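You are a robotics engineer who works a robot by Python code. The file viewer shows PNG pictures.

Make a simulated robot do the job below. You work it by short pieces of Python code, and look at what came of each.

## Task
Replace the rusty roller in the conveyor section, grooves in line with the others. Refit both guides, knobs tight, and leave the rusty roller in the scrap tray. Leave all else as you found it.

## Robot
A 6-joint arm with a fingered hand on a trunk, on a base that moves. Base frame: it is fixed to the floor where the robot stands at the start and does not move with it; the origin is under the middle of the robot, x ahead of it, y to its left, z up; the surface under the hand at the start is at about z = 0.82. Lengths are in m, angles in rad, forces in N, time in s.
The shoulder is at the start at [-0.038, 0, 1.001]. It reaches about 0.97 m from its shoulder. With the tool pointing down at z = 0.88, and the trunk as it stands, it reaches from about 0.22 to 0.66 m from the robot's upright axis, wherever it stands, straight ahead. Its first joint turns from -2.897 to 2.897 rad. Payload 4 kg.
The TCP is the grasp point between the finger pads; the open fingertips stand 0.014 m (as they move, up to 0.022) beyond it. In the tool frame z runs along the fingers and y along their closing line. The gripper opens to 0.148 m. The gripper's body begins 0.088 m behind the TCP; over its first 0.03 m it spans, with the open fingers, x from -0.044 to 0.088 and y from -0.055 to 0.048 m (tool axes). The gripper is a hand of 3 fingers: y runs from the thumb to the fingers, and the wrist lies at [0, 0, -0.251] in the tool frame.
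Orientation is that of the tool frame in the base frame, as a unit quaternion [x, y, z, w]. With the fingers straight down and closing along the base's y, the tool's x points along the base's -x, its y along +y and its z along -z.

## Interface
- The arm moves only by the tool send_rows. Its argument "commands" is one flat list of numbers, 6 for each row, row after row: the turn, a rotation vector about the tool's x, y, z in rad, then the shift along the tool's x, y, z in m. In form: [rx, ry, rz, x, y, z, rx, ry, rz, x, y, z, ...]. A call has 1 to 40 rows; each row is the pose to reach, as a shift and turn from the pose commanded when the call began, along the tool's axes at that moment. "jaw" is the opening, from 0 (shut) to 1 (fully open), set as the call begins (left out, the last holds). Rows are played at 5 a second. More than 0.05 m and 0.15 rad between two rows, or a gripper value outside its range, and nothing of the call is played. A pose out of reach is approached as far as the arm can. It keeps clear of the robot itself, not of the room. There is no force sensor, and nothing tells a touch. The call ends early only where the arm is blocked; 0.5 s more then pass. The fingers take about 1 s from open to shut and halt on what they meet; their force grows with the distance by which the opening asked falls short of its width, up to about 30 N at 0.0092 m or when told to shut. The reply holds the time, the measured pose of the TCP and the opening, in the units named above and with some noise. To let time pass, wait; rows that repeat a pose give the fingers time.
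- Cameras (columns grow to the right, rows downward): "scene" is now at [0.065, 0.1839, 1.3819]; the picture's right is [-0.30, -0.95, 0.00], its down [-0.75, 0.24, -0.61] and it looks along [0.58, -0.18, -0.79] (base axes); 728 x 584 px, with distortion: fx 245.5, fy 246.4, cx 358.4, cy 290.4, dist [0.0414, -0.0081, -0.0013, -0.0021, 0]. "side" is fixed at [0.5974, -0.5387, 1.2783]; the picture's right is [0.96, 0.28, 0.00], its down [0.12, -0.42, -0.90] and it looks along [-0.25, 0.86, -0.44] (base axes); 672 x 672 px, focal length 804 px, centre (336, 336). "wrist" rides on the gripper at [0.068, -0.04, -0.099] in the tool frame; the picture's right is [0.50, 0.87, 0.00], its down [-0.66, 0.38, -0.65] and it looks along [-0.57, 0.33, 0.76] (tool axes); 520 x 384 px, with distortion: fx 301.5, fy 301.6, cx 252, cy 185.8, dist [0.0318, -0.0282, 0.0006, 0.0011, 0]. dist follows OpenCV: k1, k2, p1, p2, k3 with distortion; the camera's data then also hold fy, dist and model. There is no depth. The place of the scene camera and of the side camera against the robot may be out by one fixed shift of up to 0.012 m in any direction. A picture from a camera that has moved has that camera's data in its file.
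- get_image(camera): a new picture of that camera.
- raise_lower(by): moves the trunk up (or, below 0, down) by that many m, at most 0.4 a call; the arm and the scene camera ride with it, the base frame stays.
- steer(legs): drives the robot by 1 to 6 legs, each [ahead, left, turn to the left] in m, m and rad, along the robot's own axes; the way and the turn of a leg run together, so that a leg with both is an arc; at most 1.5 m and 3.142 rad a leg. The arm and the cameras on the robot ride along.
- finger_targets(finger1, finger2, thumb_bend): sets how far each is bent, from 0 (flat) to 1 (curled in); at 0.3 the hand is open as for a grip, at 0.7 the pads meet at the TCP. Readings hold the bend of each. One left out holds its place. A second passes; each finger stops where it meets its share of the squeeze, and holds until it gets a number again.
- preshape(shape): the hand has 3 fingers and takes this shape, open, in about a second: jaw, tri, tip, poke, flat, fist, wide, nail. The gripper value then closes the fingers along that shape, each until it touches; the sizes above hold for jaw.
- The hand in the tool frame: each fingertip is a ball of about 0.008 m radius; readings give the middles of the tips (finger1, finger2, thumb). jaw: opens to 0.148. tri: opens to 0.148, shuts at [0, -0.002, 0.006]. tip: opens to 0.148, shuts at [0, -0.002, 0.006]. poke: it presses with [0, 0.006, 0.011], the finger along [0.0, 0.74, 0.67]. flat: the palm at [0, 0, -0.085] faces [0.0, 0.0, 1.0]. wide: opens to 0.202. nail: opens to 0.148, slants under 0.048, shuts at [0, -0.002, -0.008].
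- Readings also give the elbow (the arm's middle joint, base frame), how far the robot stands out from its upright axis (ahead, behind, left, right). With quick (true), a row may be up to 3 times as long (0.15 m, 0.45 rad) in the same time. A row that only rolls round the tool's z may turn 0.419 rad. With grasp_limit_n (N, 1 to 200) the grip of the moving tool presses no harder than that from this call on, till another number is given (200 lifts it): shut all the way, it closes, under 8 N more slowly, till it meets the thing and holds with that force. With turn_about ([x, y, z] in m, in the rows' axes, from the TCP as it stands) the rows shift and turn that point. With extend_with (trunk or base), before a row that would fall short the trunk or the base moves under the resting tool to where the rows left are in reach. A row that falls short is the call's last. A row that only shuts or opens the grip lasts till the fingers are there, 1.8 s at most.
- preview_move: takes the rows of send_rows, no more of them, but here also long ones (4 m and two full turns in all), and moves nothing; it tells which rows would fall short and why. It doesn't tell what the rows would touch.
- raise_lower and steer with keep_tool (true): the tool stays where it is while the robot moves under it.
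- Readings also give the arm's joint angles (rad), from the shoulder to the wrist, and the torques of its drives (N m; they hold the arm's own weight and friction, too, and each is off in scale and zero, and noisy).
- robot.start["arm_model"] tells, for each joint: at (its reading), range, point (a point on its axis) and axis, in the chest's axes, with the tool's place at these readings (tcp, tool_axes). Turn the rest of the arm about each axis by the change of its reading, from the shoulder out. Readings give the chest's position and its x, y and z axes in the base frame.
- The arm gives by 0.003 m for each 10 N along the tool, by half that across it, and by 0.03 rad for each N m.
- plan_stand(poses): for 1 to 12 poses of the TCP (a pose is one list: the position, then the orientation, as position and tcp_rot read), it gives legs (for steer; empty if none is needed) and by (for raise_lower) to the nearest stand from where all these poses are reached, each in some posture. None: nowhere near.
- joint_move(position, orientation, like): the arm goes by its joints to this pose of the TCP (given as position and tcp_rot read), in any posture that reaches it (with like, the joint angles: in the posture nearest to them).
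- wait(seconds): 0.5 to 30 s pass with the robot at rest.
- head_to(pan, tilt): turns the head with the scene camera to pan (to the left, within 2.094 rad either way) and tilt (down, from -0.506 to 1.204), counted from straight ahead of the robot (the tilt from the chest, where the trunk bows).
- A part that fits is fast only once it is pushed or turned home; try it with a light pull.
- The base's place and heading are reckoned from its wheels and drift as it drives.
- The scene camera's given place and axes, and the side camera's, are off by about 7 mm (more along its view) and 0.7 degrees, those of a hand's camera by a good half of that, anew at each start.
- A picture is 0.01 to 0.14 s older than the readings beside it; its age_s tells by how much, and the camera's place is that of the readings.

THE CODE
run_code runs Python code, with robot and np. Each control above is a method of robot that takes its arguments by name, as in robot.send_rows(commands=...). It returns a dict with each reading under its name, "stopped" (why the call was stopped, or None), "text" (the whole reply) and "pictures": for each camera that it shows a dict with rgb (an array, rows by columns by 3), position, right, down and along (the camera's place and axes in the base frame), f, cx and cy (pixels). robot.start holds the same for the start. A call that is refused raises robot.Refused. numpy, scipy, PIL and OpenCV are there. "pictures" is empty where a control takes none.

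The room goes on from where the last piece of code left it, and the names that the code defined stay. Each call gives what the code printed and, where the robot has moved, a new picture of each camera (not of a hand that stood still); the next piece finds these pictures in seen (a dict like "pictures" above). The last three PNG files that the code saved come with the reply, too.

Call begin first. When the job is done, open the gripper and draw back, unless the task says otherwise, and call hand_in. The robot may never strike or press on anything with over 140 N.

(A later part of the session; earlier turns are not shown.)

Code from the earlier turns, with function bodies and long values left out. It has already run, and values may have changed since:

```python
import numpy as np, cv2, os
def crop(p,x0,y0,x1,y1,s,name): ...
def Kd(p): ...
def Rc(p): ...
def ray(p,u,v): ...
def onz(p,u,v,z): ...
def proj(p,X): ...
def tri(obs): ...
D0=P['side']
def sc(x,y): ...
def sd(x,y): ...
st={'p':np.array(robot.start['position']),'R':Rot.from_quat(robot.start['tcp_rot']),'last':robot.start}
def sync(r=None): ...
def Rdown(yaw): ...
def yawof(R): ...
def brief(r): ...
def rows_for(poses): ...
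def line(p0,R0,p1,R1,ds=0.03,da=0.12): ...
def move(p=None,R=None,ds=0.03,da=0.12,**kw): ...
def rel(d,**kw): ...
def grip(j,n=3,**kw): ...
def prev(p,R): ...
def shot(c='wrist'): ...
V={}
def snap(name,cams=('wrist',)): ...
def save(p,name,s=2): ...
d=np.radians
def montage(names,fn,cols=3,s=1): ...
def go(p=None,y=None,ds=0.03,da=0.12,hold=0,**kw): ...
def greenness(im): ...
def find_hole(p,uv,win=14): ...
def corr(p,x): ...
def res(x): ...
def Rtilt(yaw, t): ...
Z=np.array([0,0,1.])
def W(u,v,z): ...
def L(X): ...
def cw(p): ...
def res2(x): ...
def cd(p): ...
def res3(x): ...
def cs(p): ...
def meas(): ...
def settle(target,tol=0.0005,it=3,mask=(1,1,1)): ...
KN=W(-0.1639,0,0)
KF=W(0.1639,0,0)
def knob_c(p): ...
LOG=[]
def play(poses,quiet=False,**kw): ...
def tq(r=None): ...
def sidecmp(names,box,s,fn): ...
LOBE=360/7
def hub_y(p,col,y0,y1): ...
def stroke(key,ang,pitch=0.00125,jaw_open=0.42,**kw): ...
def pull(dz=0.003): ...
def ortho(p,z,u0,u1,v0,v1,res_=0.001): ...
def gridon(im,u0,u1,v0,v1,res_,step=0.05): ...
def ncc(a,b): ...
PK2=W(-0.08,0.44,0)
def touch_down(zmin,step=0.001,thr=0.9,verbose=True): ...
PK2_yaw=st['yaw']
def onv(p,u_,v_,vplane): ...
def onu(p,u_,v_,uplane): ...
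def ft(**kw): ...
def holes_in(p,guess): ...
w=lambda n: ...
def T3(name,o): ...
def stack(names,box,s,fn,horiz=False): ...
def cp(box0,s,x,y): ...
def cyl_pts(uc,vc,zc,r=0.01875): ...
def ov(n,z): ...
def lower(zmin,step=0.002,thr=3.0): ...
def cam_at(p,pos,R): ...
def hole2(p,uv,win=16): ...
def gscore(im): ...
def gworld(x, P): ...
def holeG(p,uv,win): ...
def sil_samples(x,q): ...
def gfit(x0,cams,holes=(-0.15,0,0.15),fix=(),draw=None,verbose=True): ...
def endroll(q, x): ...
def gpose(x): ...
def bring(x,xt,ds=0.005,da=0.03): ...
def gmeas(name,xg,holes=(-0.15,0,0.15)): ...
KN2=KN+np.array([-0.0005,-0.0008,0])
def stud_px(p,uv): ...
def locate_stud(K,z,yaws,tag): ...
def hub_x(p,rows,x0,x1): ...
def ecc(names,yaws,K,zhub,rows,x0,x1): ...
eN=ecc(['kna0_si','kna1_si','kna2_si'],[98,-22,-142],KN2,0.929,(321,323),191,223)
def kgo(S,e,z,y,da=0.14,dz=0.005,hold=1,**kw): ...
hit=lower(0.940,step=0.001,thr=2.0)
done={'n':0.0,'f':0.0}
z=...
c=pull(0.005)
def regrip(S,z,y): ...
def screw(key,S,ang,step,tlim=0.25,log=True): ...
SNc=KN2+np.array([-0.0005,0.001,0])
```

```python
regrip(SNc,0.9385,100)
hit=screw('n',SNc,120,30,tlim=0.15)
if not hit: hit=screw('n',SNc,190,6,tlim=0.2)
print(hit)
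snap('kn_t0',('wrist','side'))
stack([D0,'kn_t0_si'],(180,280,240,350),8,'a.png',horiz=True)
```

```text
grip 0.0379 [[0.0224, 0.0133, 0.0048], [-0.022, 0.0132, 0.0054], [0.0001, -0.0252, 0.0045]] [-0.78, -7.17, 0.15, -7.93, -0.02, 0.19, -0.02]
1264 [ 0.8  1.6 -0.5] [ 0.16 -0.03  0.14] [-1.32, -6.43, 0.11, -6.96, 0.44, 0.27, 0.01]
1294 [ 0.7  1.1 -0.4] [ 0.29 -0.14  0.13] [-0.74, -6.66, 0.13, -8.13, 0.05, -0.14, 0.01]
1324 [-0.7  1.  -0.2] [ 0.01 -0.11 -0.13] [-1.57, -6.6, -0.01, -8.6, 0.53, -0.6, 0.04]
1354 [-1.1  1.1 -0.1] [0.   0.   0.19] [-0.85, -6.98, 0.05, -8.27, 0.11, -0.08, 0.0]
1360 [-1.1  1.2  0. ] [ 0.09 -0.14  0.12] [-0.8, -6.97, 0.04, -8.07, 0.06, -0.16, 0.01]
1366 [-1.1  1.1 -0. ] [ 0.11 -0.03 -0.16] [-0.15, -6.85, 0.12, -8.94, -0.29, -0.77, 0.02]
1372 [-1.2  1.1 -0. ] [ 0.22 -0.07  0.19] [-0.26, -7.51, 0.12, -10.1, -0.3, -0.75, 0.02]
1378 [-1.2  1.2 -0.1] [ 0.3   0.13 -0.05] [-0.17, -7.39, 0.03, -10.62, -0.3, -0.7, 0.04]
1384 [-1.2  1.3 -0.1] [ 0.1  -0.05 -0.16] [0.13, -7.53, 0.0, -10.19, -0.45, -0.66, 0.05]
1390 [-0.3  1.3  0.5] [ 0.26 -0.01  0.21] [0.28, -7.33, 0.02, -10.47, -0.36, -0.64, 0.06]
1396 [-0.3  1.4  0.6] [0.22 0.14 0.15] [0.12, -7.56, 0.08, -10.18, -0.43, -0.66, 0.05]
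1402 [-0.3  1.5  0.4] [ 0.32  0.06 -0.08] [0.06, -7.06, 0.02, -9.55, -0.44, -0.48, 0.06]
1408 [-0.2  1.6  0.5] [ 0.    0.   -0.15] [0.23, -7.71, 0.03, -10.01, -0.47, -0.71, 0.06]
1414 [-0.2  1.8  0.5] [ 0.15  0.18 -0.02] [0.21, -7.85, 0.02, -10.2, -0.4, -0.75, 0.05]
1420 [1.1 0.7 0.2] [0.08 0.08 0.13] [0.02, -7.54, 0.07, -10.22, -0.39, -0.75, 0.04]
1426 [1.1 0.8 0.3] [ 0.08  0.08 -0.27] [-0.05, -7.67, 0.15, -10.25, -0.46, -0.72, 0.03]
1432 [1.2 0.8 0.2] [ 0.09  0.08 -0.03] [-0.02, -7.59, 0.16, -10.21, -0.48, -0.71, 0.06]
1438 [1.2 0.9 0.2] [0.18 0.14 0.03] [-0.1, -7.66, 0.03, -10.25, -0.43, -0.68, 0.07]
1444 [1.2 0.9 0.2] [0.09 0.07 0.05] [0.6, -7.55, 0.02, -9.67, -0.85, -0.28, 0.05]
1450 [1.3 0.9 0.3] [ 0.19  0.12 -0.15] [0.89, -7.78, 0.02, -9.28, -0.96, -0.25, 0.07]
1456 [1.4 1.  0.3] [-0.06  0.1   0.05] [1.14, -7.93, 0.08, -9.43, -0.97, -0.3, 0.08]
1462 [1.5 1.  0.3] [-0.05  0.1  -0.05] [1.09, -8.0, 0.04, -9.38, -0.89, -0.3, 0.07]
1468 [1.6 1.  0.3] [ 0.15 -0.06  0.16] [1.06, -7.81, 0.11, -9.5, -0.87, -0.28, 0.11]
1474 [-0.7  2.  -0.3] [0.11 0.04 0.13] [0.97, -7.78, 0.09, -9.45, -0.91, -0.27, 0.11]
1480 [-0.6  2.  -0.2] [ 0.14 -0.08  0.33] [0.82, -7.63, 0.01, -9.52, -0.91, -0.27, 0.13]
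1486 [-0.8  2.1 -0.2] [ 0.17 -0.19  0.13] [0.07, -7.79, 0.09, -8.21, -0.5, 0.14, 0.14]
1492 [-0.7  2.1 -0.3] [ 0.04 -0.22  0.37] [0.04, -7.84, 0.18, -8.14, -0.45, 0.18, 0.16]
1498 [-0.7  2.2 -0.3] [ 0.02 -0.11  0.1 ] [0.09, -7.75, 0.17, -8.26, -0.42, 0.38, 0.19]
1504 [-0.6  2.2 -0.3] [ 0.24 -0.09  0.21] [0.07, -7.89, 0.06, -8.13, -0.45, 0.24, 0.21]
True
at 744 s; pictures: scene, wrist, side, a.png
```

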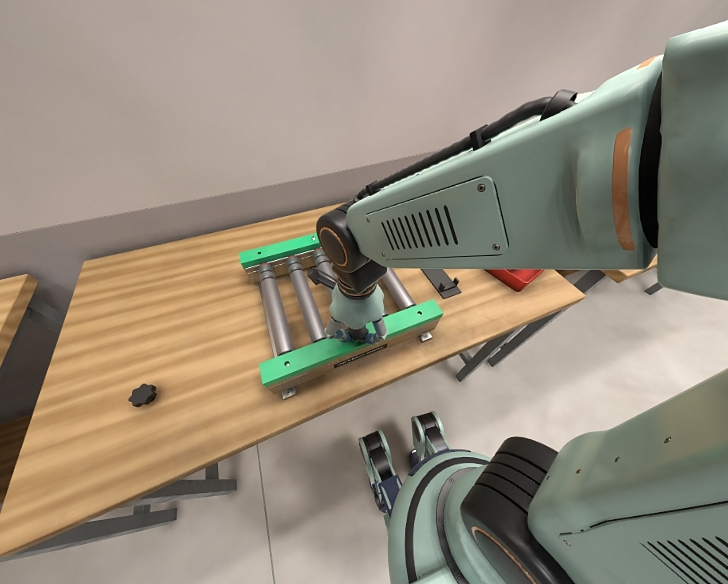

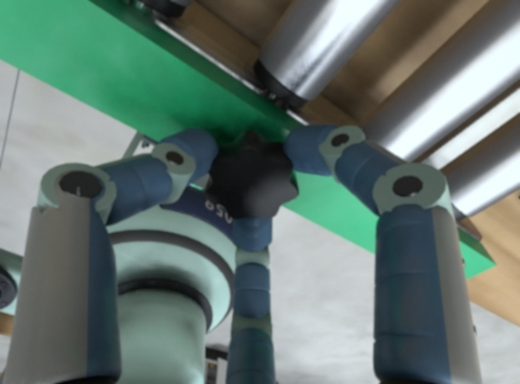

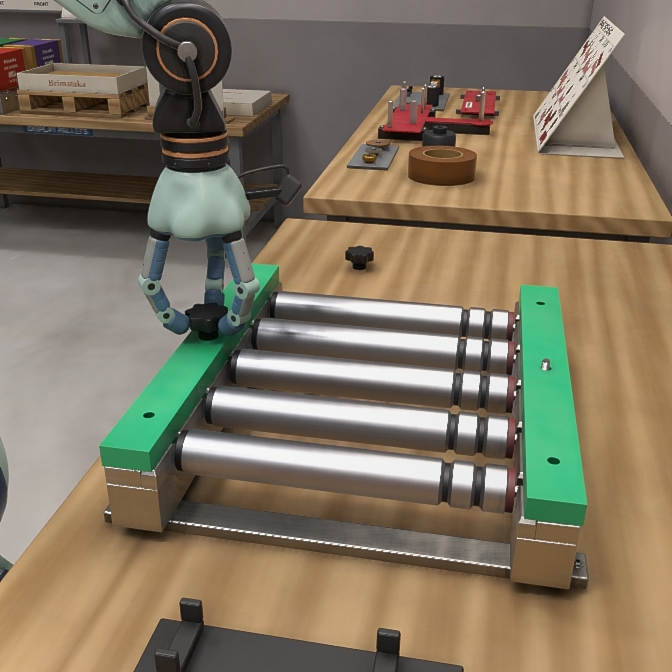

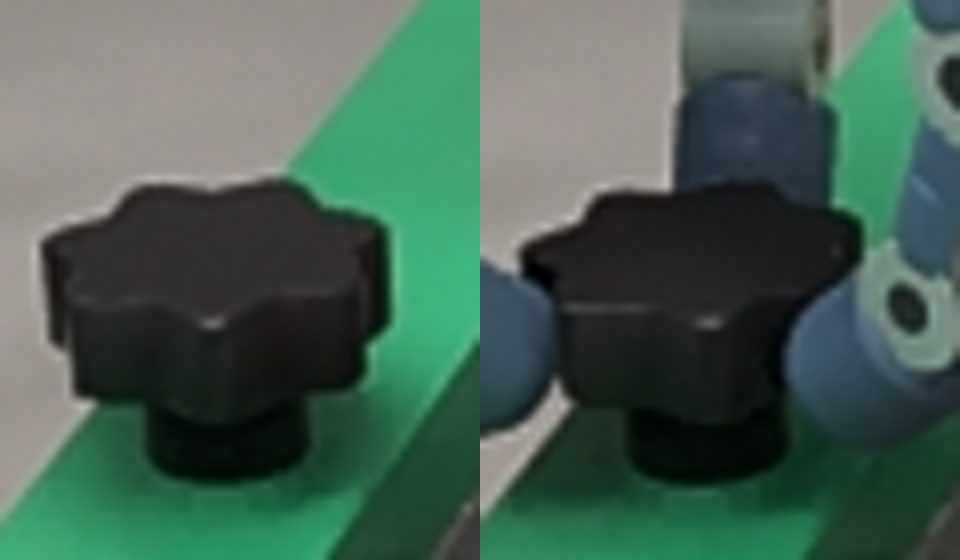

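```python
hit=screw('n',SNc,50,5,tlim=0.6); print(hit,st['yaw'],st['last']['fingertips'])
snap('kn_t1',('wrist','side'))
stack(['kn_s2_wr','kn_t0_wr','kn_t1_wr'],(170,105,330,245),3.3,'a.png',horiz=True)
```

```text
1509 [-0.4  2.2 -0.2] [0.1  0.23 0.39] [0.11, -7.78, 0.06, -8.18, -0.35, 0.34, 0.24]
1514 [-0.3  2.1 -0.2] [0.11 0.   0.57] [0.41, -7.63, 0.07, -8.36, -0.31, 0.27, 0.21]
1519 [-0.2  2.1 -0.2] [-0.01 -0.23  0.53] [0.55, -7.52, 0.05, -8.23, -0.32, 0.34, 0.23]
1524 [ 0.6  2.6 -1. ] [0.   0.   0.71] [0.33, -7.88, -0.05, -8.51, -0.28, 0.32, 0.25]
1529 [ 0.7  2.6 -1. ] [ 0.1  -0.13  0.52] [0.54, -7.68, 0.05, -8.3, -0.26, 0.33, 0.27]
1534 [ 0.8  2.5 -1. ] [-0.07  0.25  0.77] [0.31, -8.04, -0.04, -8.06, -0.28, 0.22, 0.35]
1539 [ 0.8  2.4 -0.9] [-0.11  0.02  0.76] [0.53, -7.54, 0.01, -8.45, -0.25, 0.28, 0.32]
1544 [ 0.9  2.4 -0.9] [0.   0.   0.57] [0.59, -7.48, 0.06, -8.37, -0.21, 0.29, 0.34]
1549 [ 1.   2.3 -0.9] [-0.29 -0.15  0.92] [0.52, -7.45, 0.07, -8.34, -0.17, 0.39, 0.38]
1554 [ 1.   2.3 -0.9] [-0.33 -0.24  1.21] [0.69, -7.69, 0.05, -8.3, -0.14, 0.3, 0.39]
False -220 [[0.0221, 0.0129, 0.0049], [-0.0227, 0.014, 0.0048], [0.0, -0.0242, 0.0049]]
at 753 s; pictures: scene, wrist, side, a.png
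```

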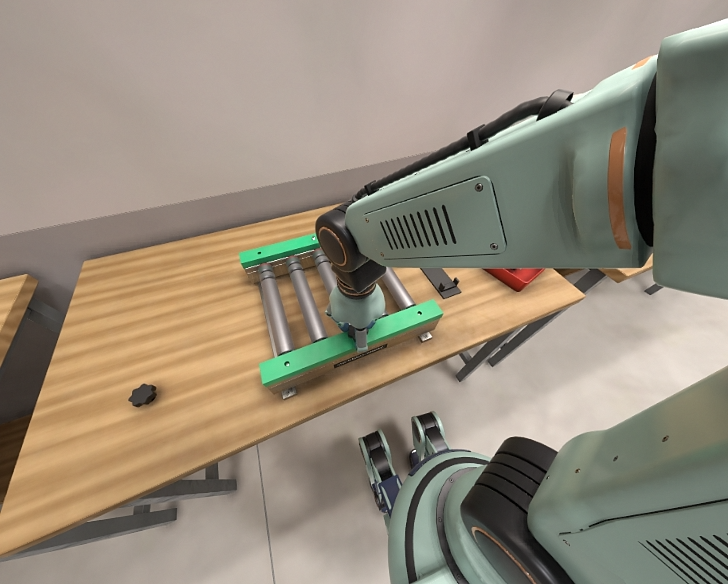

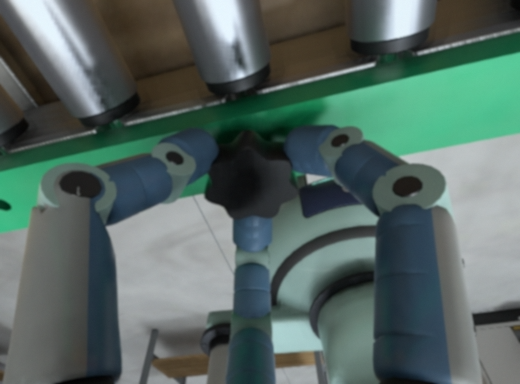

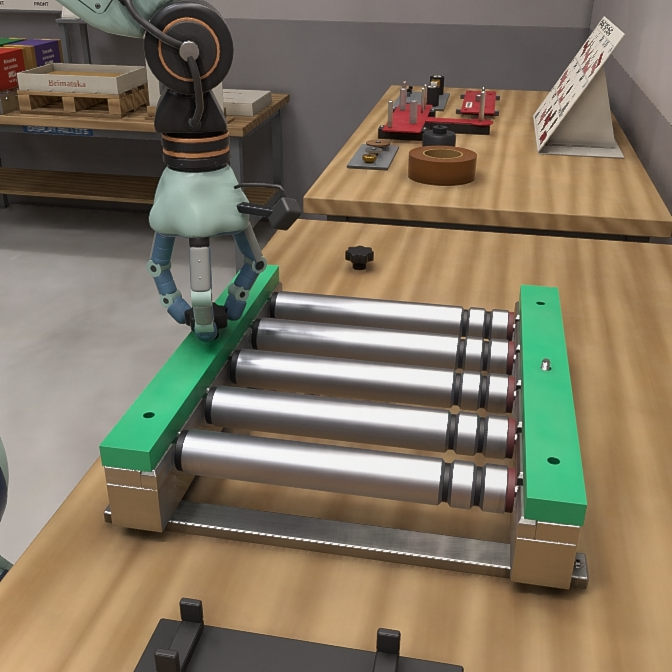

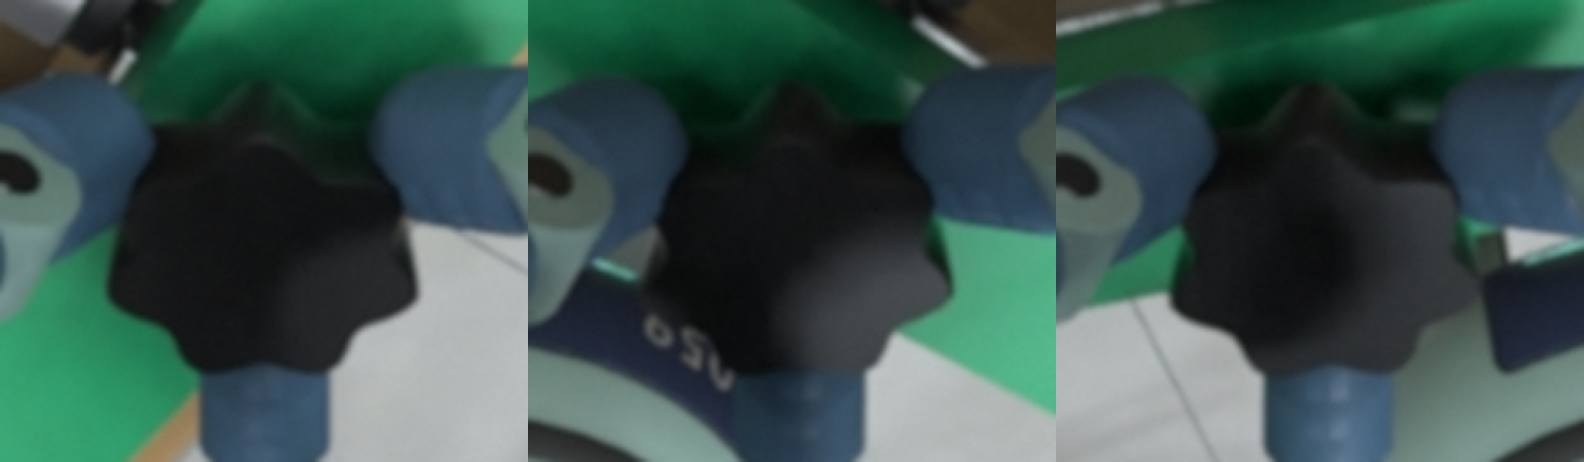

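```python
go(None,st['yaw']+5,quiet=True); print(tq())
regrip(SNc,0.938,-220+6+2*LOBE)
snap('kn_t2')
hit=screw('n',SNc,50,4,tlim=0.5); print(hit,st['yaw'],st['last']['fingertips'])
snap('kn_t3',('wrist','side'))
stack(['kn_t2_wr','kn_t3_wr'],(170,105,330,245),4,'a.png',horiz=True)
```

```text
[-0.21, -7.46, 0.1, -7.07, 0.21, 0.72, 0.24]
grip 0.0389 [[0.0225, 0.0119, 0.0046], [-0.0208, 0.0129, 0.0047], [-0.0004, -0.0261, 0.0052]] [-0.68, -7.5, 0.13, -8.41, -0.3, -0.17, 0.01]
1558 [0.3 1.  0.7] [-0.32  0.07  0.39] [-0.92, -7.18, 0.02, -8.46, 0.2, -0.36, 0.1]
1562 [ 0.4 -0.6 -1.1] [-0.2  -0.12  0.48] [-0.74, -7.98, 0.09, -9.56, 0.49, -0.47, 0.26]
1566 [ 0.3 -0.5 -1.1] [-0.21  0.15  0.88] [-1.16, -7.48, 0.02, -10.07, 0.84, -0.64, 0.43]
1570 [ 0.3 -0.3 -1. ] [-0.36 -0.05  1.25] [-1.26, -7.45, 0.03, -10.31, 0.84, -0.66, 0.47]
1574 [ 0.5 -0.1 -0.8] [-0.06 -0.15  0.94] [-0.34, -7.84, 0.05, -9.77, 0.51, -0.16, 0.51]
True -131.14285714285714 [[0.0235, 0.0112, 0.0047], [-0.0202, 0.0141, 0.005], [-0.0001, -0.0259, 0.0043]]
at 763 s; pictures: scene, wrist, side, a.png
```

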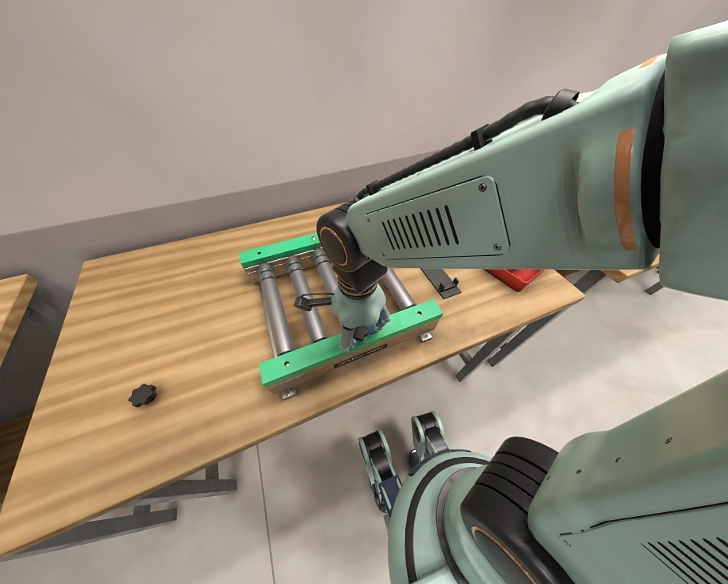

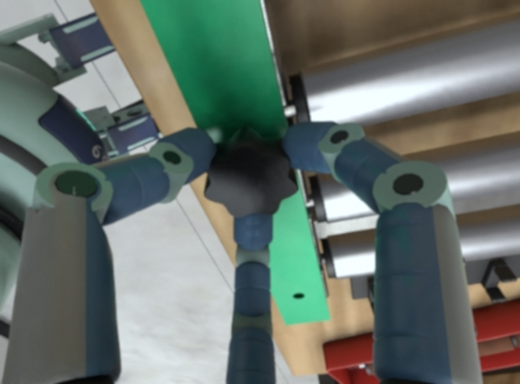

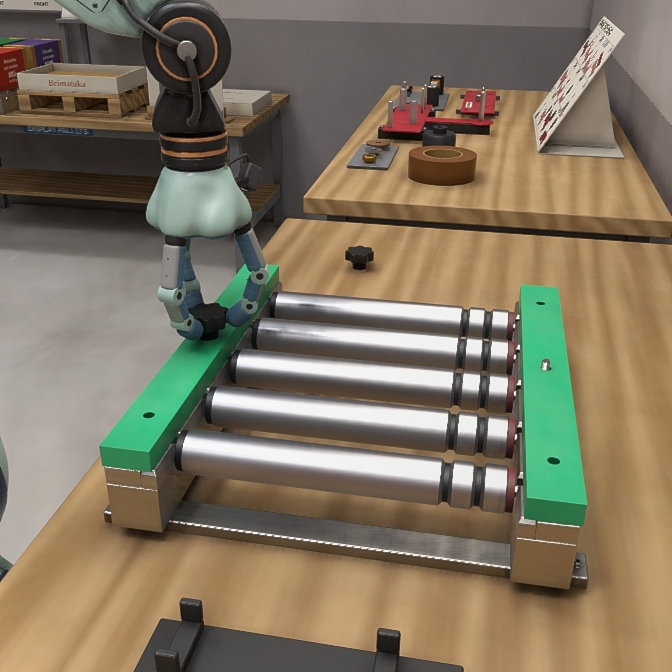

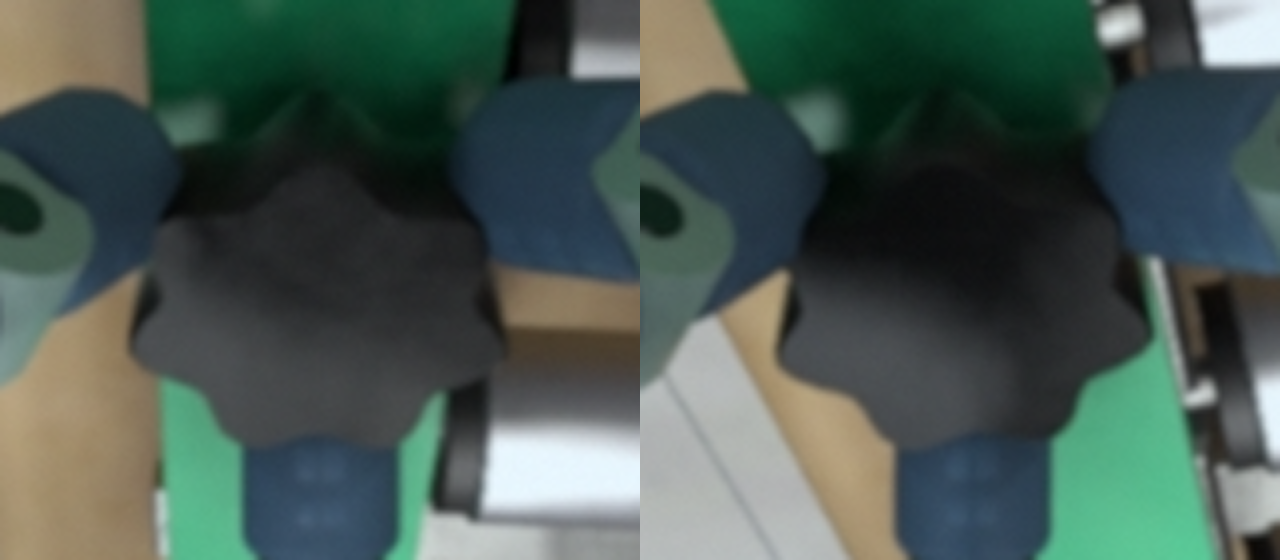

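```python
go(None,st['yaw']+6,quiet=True); print(tq())
grip(0.45,n=3,quiet=True)
snap('kn_t4',('wrist','side'))
go(st['p']+Z*0.05,ds=0.015,quiet=True); snap('kn_t5',('wrist','side'))
PK2b=PK2+np.array([-0.001,-0.0007,0])
go(PK2b+Z*0.985,PK2_yaw,da=0.14,quiet=True)
go(PK2b+Z*0.88,ds=0.02,quiet=True)
go(PK2b+Z*0.847,ds=0.008,hold=2)
snap('pk2c')
stack(['pk1c_wr','pk2c_wr'],(180,110,320,240),4,'a.png',horiz=True)
stack([D0,'kn_t5_si'],(180,280,240,350),8,'b.png',horiz=True)
```

```text
[0.93, -8.32, 0.09, -9.32, -0.19, 0.57, 0.37]
t 776.1 pos [0.3228 0.5558 0.8478] dpos(mm) [0.8 0.4 0.8] yaw 97.7 drot(deg) [-0.17  0.15 -0.3 ] w 0.0662 bend [0.52, 0.52, 0.52] q [-1.03, 0.85, 0.0, 0.981, -0.18, 1.218, -2.192]
at 776 s; pictures: scene, wrist, side, a.png, b.png
```

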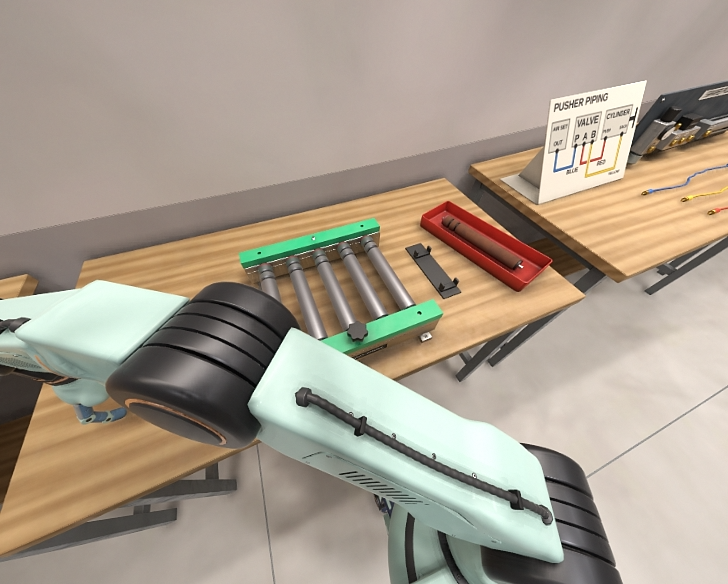

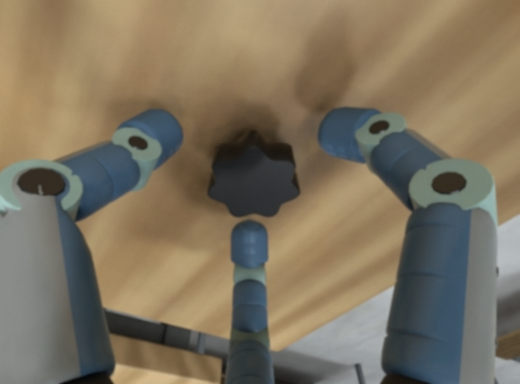

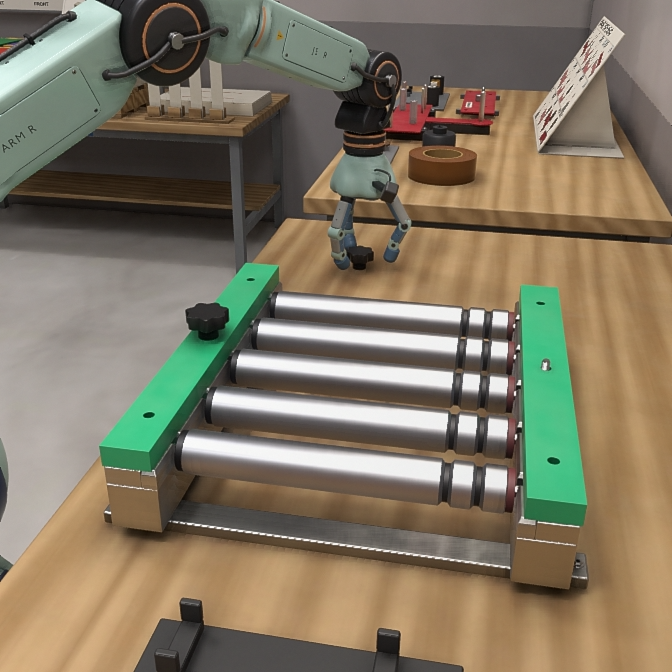

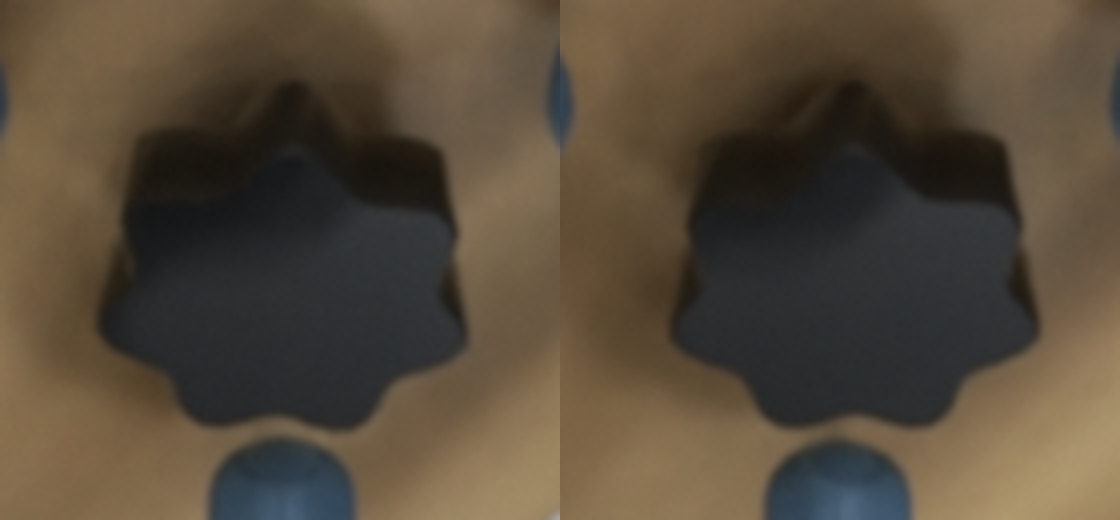

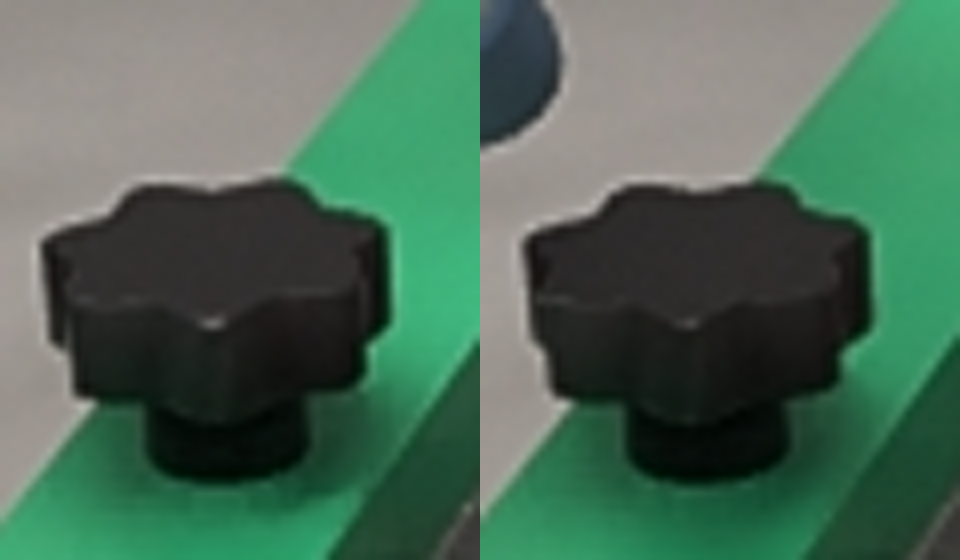

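```python
go(PK2b+Z*0.847+np.array([-0.001,-0.0008,0]),hold=1,quiet=True)
r=grip(0.0,n=4); print(r['fingertips'],tq())
snap('pk2d')
go(st['p']+Z*0.02,ds=0.006,hold=1,quiet=True); snap('pk2e'); print(st['last']['fingertips'])
go(PK2b+Z*0.975,ds=0.02,quiet=True)
KF2=KF+np.array([0.0005,0.0,0])
go(KF2+Z*0.975,84,ds=0.025,hold=2)
SF_=locate_stud(KF2,0.975,[84,-6,-96,-186],'kfs')
go(KF2+Z*0.954,ds=0.008,hold=2)
for i,y in enumerate([-170,-50,70]):
    go(None,y,da=0.25,hold=2,quiet=True); snap('kfa%d'%i,('side','wrist'))
stack(['kfa0_si','kfa1_si','kfa2_si'],(518,310,578,380),8,'b.png',horiz=True)
stack(['pk2d_wr','pk2e_wr','kfa2_wr'],(180,90,320,240),3.7,'c.png',horiz=True)
```

```text
t 778.6 pos [0.3204 0.5556 0.8476] dpos(mm) [-0.6  1.   0.6] yaw 97.7 drot(deg) [-0.17  0.15 -0.3 ] w 0.036 bend [0.61, 0.59, 0.61] q [-1.031, 0.846, 0.0, 0.99, -0.182, 1.213, -2.19] 
[[0.0213, 0.0135, 0.0049], [-0.0237, 0.0152, 0.0058], [-0.0004, -0.022, 0.0047]] [-4.33, -18.77, 0.0, -8.81, -0.07, -0.05, 0.01]
[[0.0213, 0.0135, 0.0049], [-0.0237, 0.0152, 0.0058], [-0.0004, -0.022, 0.0047]]
t 786.2 pos [0.607  0.14   0.9741] dpos(mm) [ 1.3  0.3 -0.9] yaw 84.0 drot(deg) [ 0.07 -0.25 -0.  ] w 0.0357 bend [0.61, 0.59, 0.61] q [-0.234, 0.679, 0.0, 0.775, -0.045, 1.494, -2.803] 
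84 [250.1 117.4] 250.96
-6 [250.1 117.4] 252.63
-96 [250.1 117.4] 248.16
-186 [250.1 117.4] 247.33
stud offset mm [-1.3884  1.0944 -0.2203] res [ 0.1244 -0.1244  0.1244 -0.1244]
t 795.2 pos [0.6055 0.1402 0.9547] dpos(mm) [-0.2  0.5  0.7] yaw 174.0 drot(deg) [-0.23  0.01  0.04] w 0.0354 bend [0.61, 0.6, 0.62] q [-0.234, 0.681, 0.0, 0.831, -0.049, 1.438, 1.909]
at 802 s; pictures: scene, wrist, side, a.png, b.png, c.png
```

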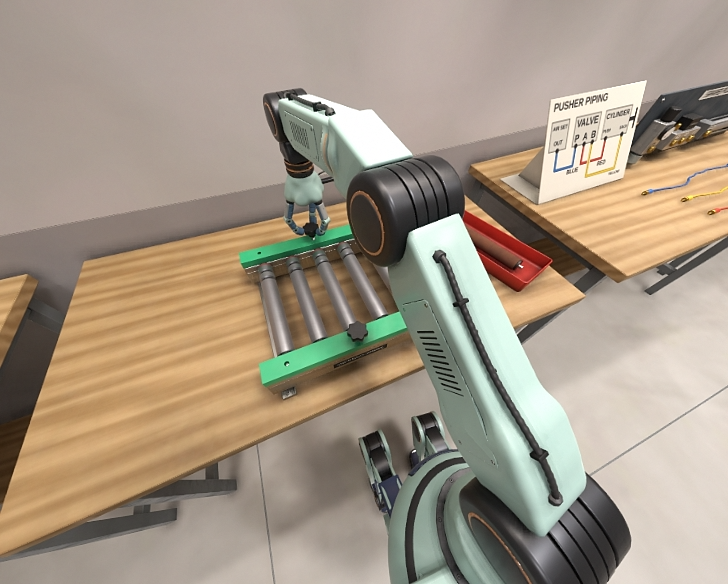

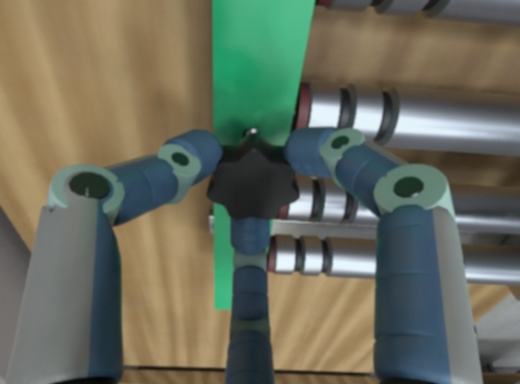

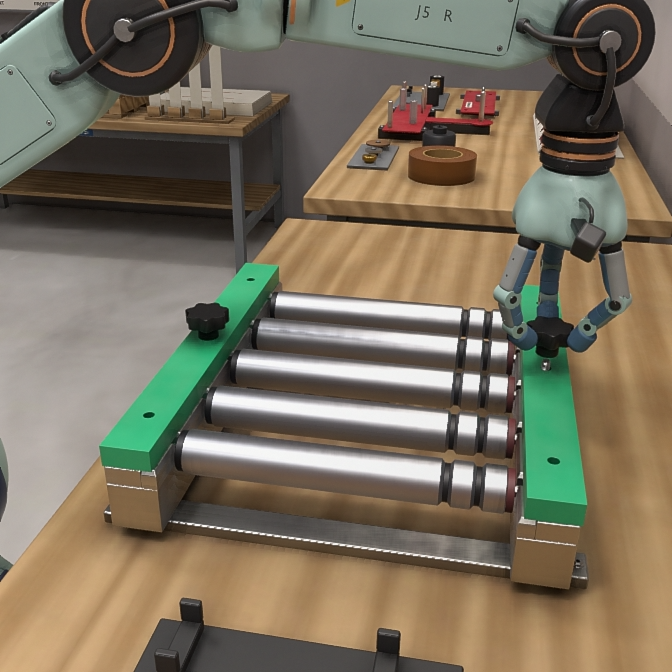

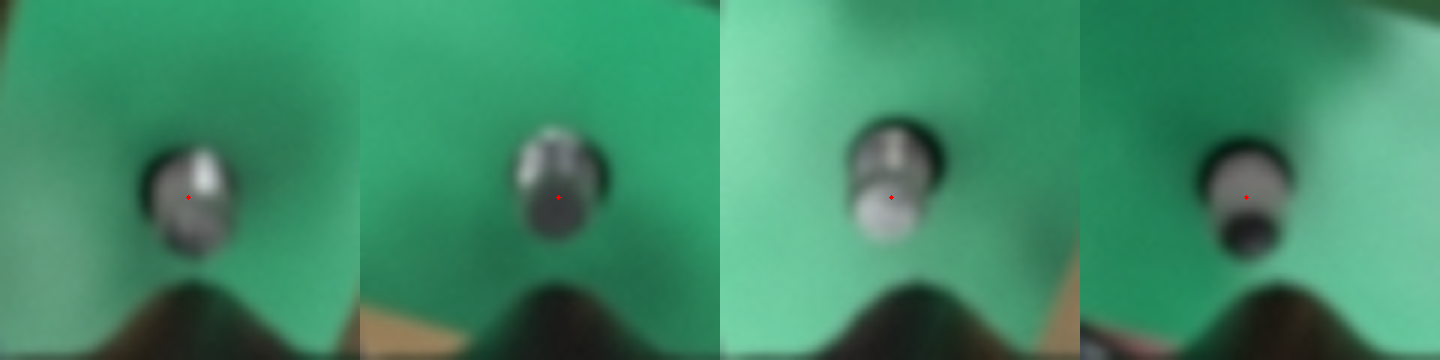

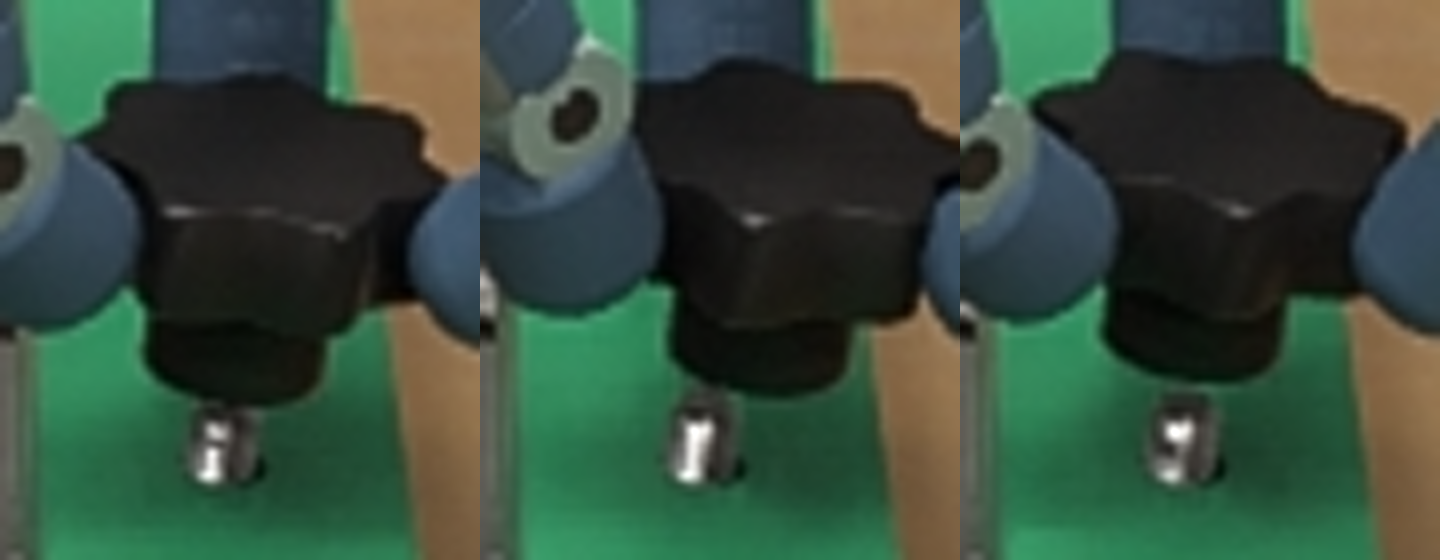

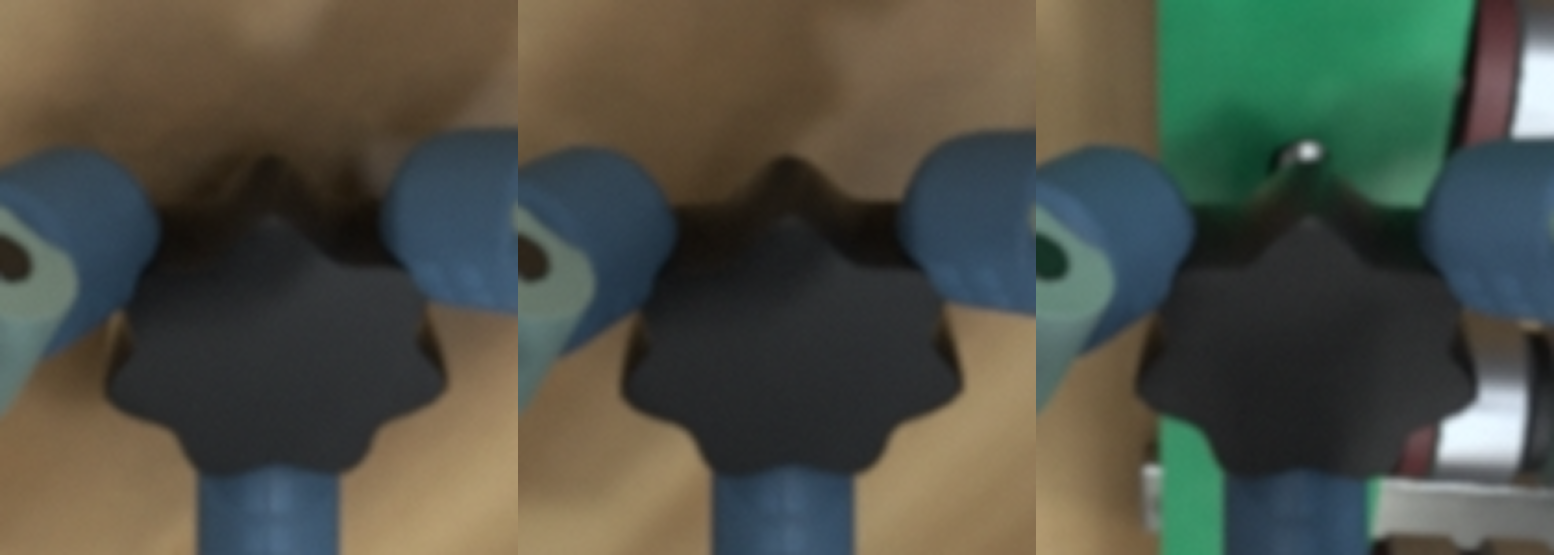

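```python
eF=ecc(['kfa0_si','kfa1_si','kfa2_si'],[-170,-50,70],KF2,0.930,(351,353),531,569)
SFc=KF2+np.array([-0.00145,0.00045,0])
kgo(SFc,eF,0.952,-50,hold=2); snap('kf5',('side','wrist'))
kgo(SFc,eF,0.952,70,hold=2); snap('kf6',('side','wrist'))
for n in ['kf5_si','kf6_si']: print(hub_x(V[n],(353,355),529,566))
print(proj(cd(D0),KF+Z*0.928),proj(cd(D0),KF+Z*0.917))
g=greenness(V['rn4_si']['rgb'])[363:366,535:557].mean(0); w_=np.clip((g[:3].mean()*0.8-g)/(g[:3].mean()*0.6),0,1); print('stud px',(w_*np.arange(535,557)).sum()/w_.sum())
stack(['kf5_si','kf6_si',D0],(512,310,582,380),7,'b.png',horiz=True)
```

```text
kfa0_si 547.2 23.0
kfa1_si 552.49 23.0
kfa2_si 546.53 22.6
ecc tool mm [-1.7549  2.8883] mean px off 0.9753054131936866 u0 547.7622344895927
t 805.8 pos [0.6001 0.14   0.9518] dpos(mm) [-0.8  0.4 -0.2] yaw -49.8 drot(deg) [0.2  0.16 0.2 ] w 0.0361 bend [0.61, 0.6, 0.62] q [-0.234, 0.661, 0.0, 0.873, -0.044, 1.419, -0.464] 
t 809.7 pos [0.6083 0.1382 0.9515] dpos(mm) [ 1.9  0.7 -0.5] yaw 70.0 drot(deg) [ 0.22  0.29 -0.04] w 0.0355 bend [0.61, 0.6, 0.62] q [-0.227, 0.684, 0.0, 0.829, -0.038, 1.44, -2.562] 
(np.float64(546.2996910919541), np.float64(22.63854885057471))
(np.float64(545.4354090354091), np.float64(22.543467643467643))
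[[546.9293 353.257 ]] [[545.4231 363.7395]]
stud px 545.3631939316641
at 810 s; pictures: scene, wrist, side, b.png
```

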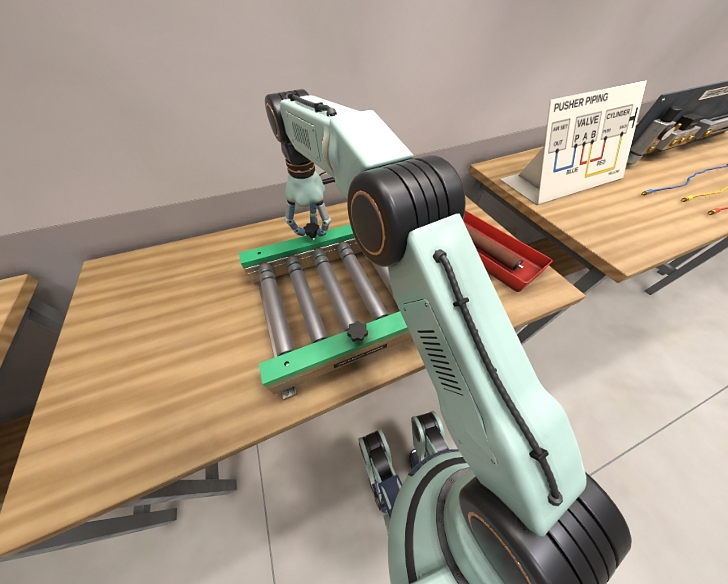

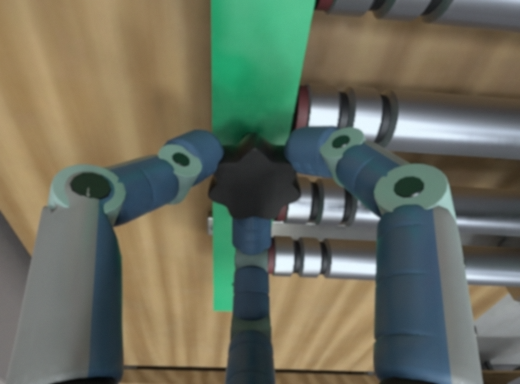

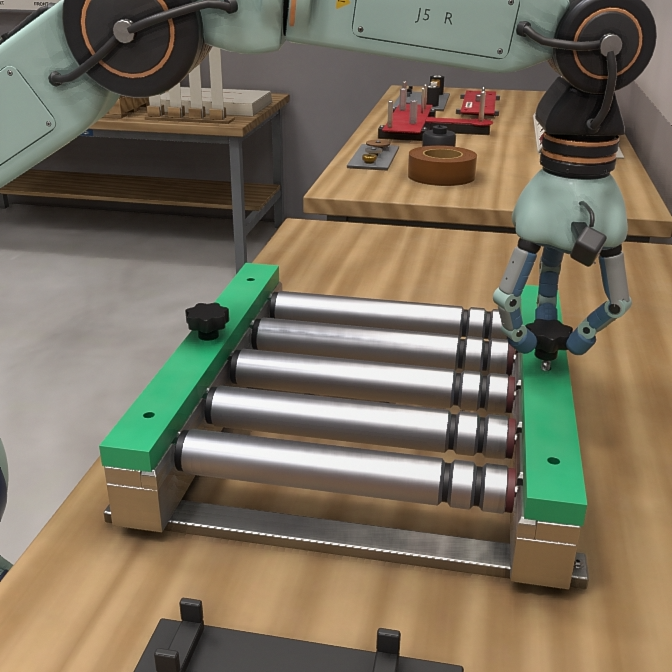

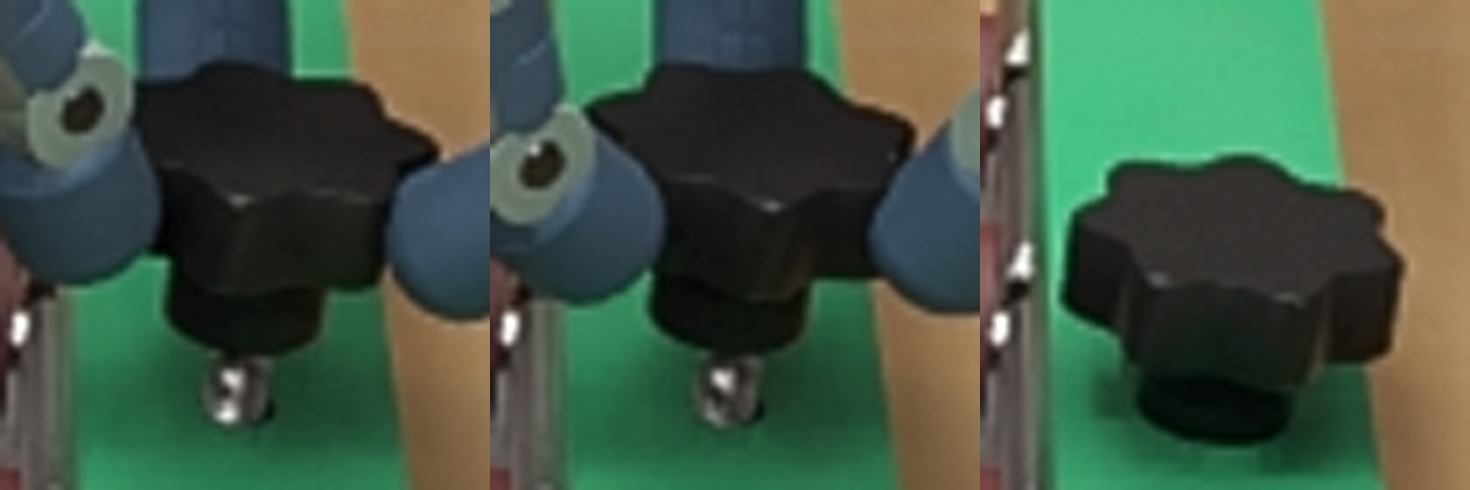

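```python
SFc=SFc+np.array([0.0008,0,0])
kgo(SFc,eF,0.951,84,hold=2); snap('kf7',('side','wrist')); print(hub_x(V['kf7_si'],(354,356),529,566),proj(cd(D0),KF+Z*0.927))
hit=lower(0.940,step=0.001,thr=2.5); print(hit)
snap('kf8',('side','wrist'))
stack(['kf7_si','kf8_si',D0],(512,310,582,380),7,'b.png',horiz=True)
```

```text
t 811.0 pos [0.6085 0.1373 0.9502] dpos(mm) [ 0.7 -0.8 -0.8] yaw 84.0 drot(deg) [ 0.07 -0.25 -0.  ] w 0.0356 bend [0.61, 0.6, 0.62] q [-0.229, 0.686, 0.0, 0.829, -0.045, 1.431, -2.806] 
(np.float64(549.2304121067032), np.float64(17.72405950752394)) [[546.7915 354.2157]]
0.95 [ 0.2 -0.4 -1.4] [-0.1  -0.21 -0.01 -0.05  0.   -0.03  0.  ]
0.949 [ 0.2 -0.4 -0.3] [ 0.06 -0.04  0.1  -0.15 -0.01 -0.01  0.  ]
0.948 [1.3 1.5 0. ] [ 0.03 -0.11  0.04 -0.09 -0.01 -0.02  0.  ]
0.947 [ 1.1  1.  -0.8] [-0.02 -0.06  0.12 -0.09 -0.04  0.    0.  ]
0.946 [1.1 1.  0.3] [-0.03  0.07  0.02 -0.14 -0.03 -0.02  0.01]
0.945 [ 0.2  1.4 -0.4] [ 0.02 -0.02  0.12 -0.02 -0.02 -0.01 -0.01]
0.944 [0.6 1.  1. ] [-0.06 -0.13  0.08 -0.02 -0.02 -0.01  0.  ]
0.943 [1.1 1.2 0.7] [ 0.27  0.13  0.02 -0.16 -0.07 -0.21 -0.01]
0.942 [1.  1.2 1.6] [-0.03  1.53 -0.01  0.79 -0.01  0.    0.  ]
0.941 [1.1 0.9 2.2] [-0.17  1.99  0.06  2.26  0.16  0.11  0.  ]
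True
at 821 s; pictures: scene, wrist, side, b.png
```

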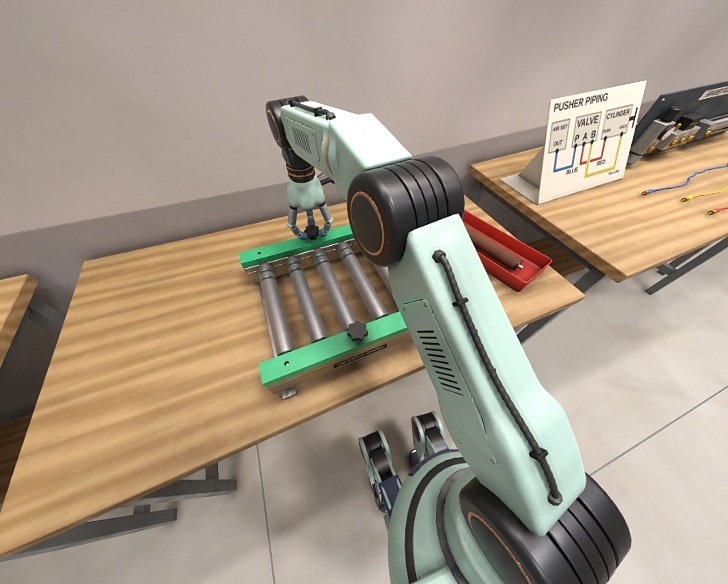

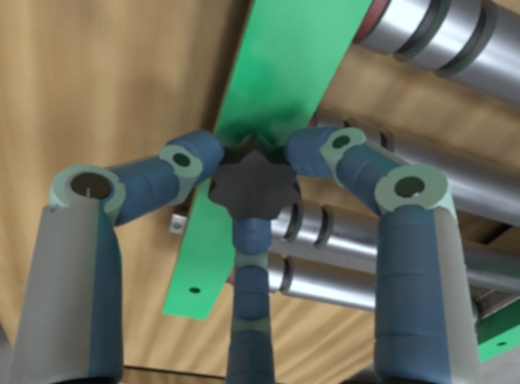

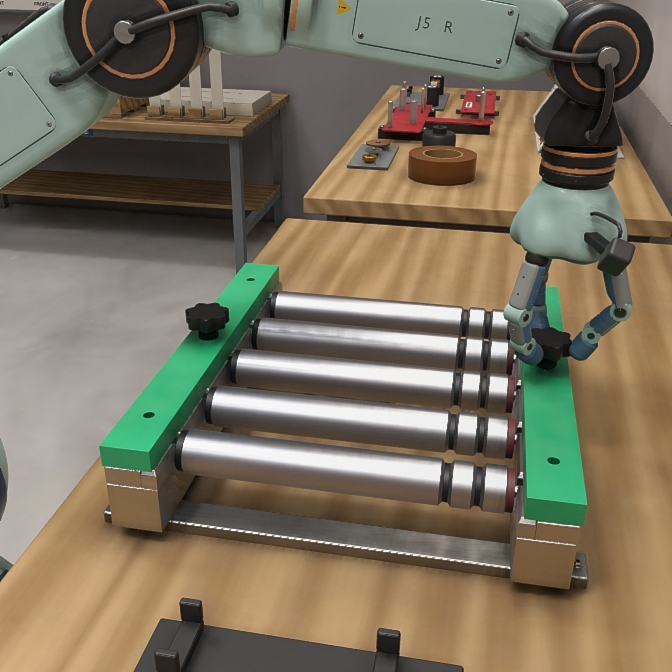

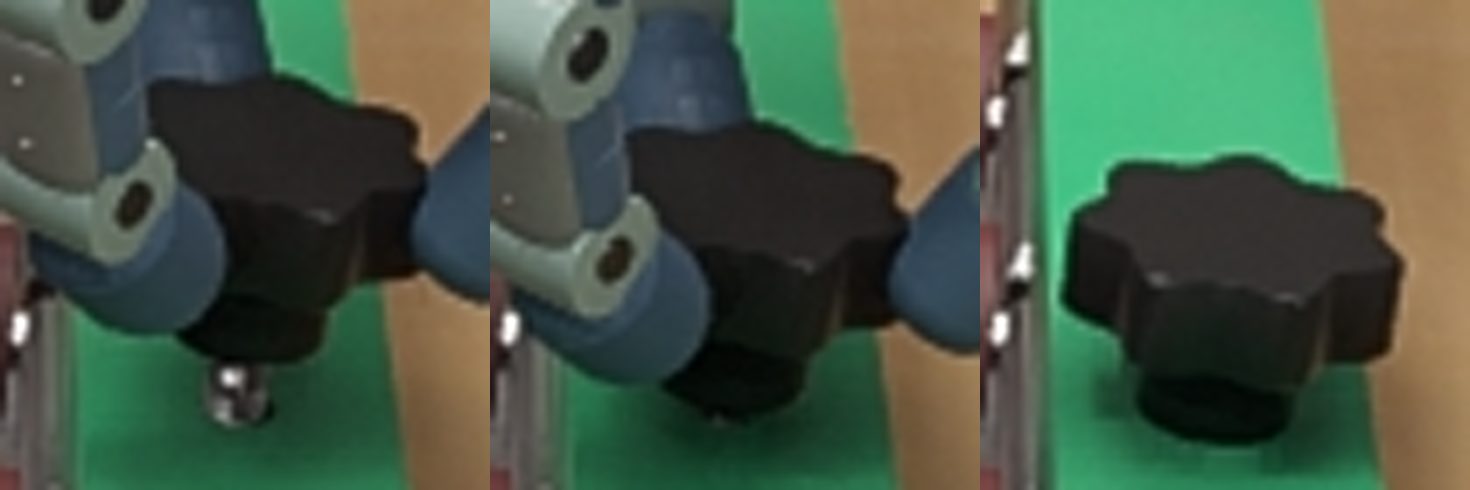

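```python
print(st['p'], st['yaw'], done, SFc, eF, KF2)
print(tq())
```

```text
[0.6078 0.1381 0.941 ] 84 {'n': 1574.2857142857144, 'f': 0.0} [0.6051 0.1401 0.    ] [-0.0018  0.0029  0.    ] [0.6057 0.1397 0.    ]
[-1.38, -16.57, 0.04, -6.87, 0.1, 0.04, 0.01]
at 821 s; pictures: none, as the robot has not moved
```

```python
z=0.9415
for k in range(6):
    z-=0.00125/7
    kgo(SFc,eF,z,st['yaw']-LOBE,quiet=True); done['f']+=LOBE
    print(round(done['f']),np.round((meas()-st['p'])*1000,1),st['last']['grip_width'],tq())
c=pull(0.005)
snap('f1',('side','wrist'))
from PIL import Image
im=Image.fromarray(V['f1_si']['rgb']).crop((492,290,602,400)).resize((770,770),Image.LANCZOS); im.save('f1.png')
```

```text
51 [ 0.2 -0.3  2.1] 0.0364 [-1.17, -15.82, 0.03, -7.59, -0.04, 0.13, 0.01]
103 [ 0.3 -1.9  1.1] 0.0363 [-2.03, -15.62, 0.0, -7.6, 0.38, -0.35, 0.02]
154 [-0.8 -0.3  1.5] 0.0363 [-0.75, -16.09, 0.1, -8.11, -0.11, -0.8, 0.02]
206 [-1.1  0.6  1.1] 0.0363 [-0.4, -15.96, 0.1, -7.64, -0.27, -0.59, 0.03]
257 [0.4 1.3 1. ] 0.0363 [0.92, -16.9, -0.01, -7.59, -0.9, -0.01, 0.01]
309 [0.3 0.4 1.2] 0.0363 [-0.32, -17.12, -0.06, -7.05, -0.41, 0.42, 0.02]
pull: dz -0.3 dtq [ 0.2  -5.45  0.09 -4.99 -0.17 -0.66  0.01]
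at 836 s; pictures: scene, wrist, side, f1.png
```

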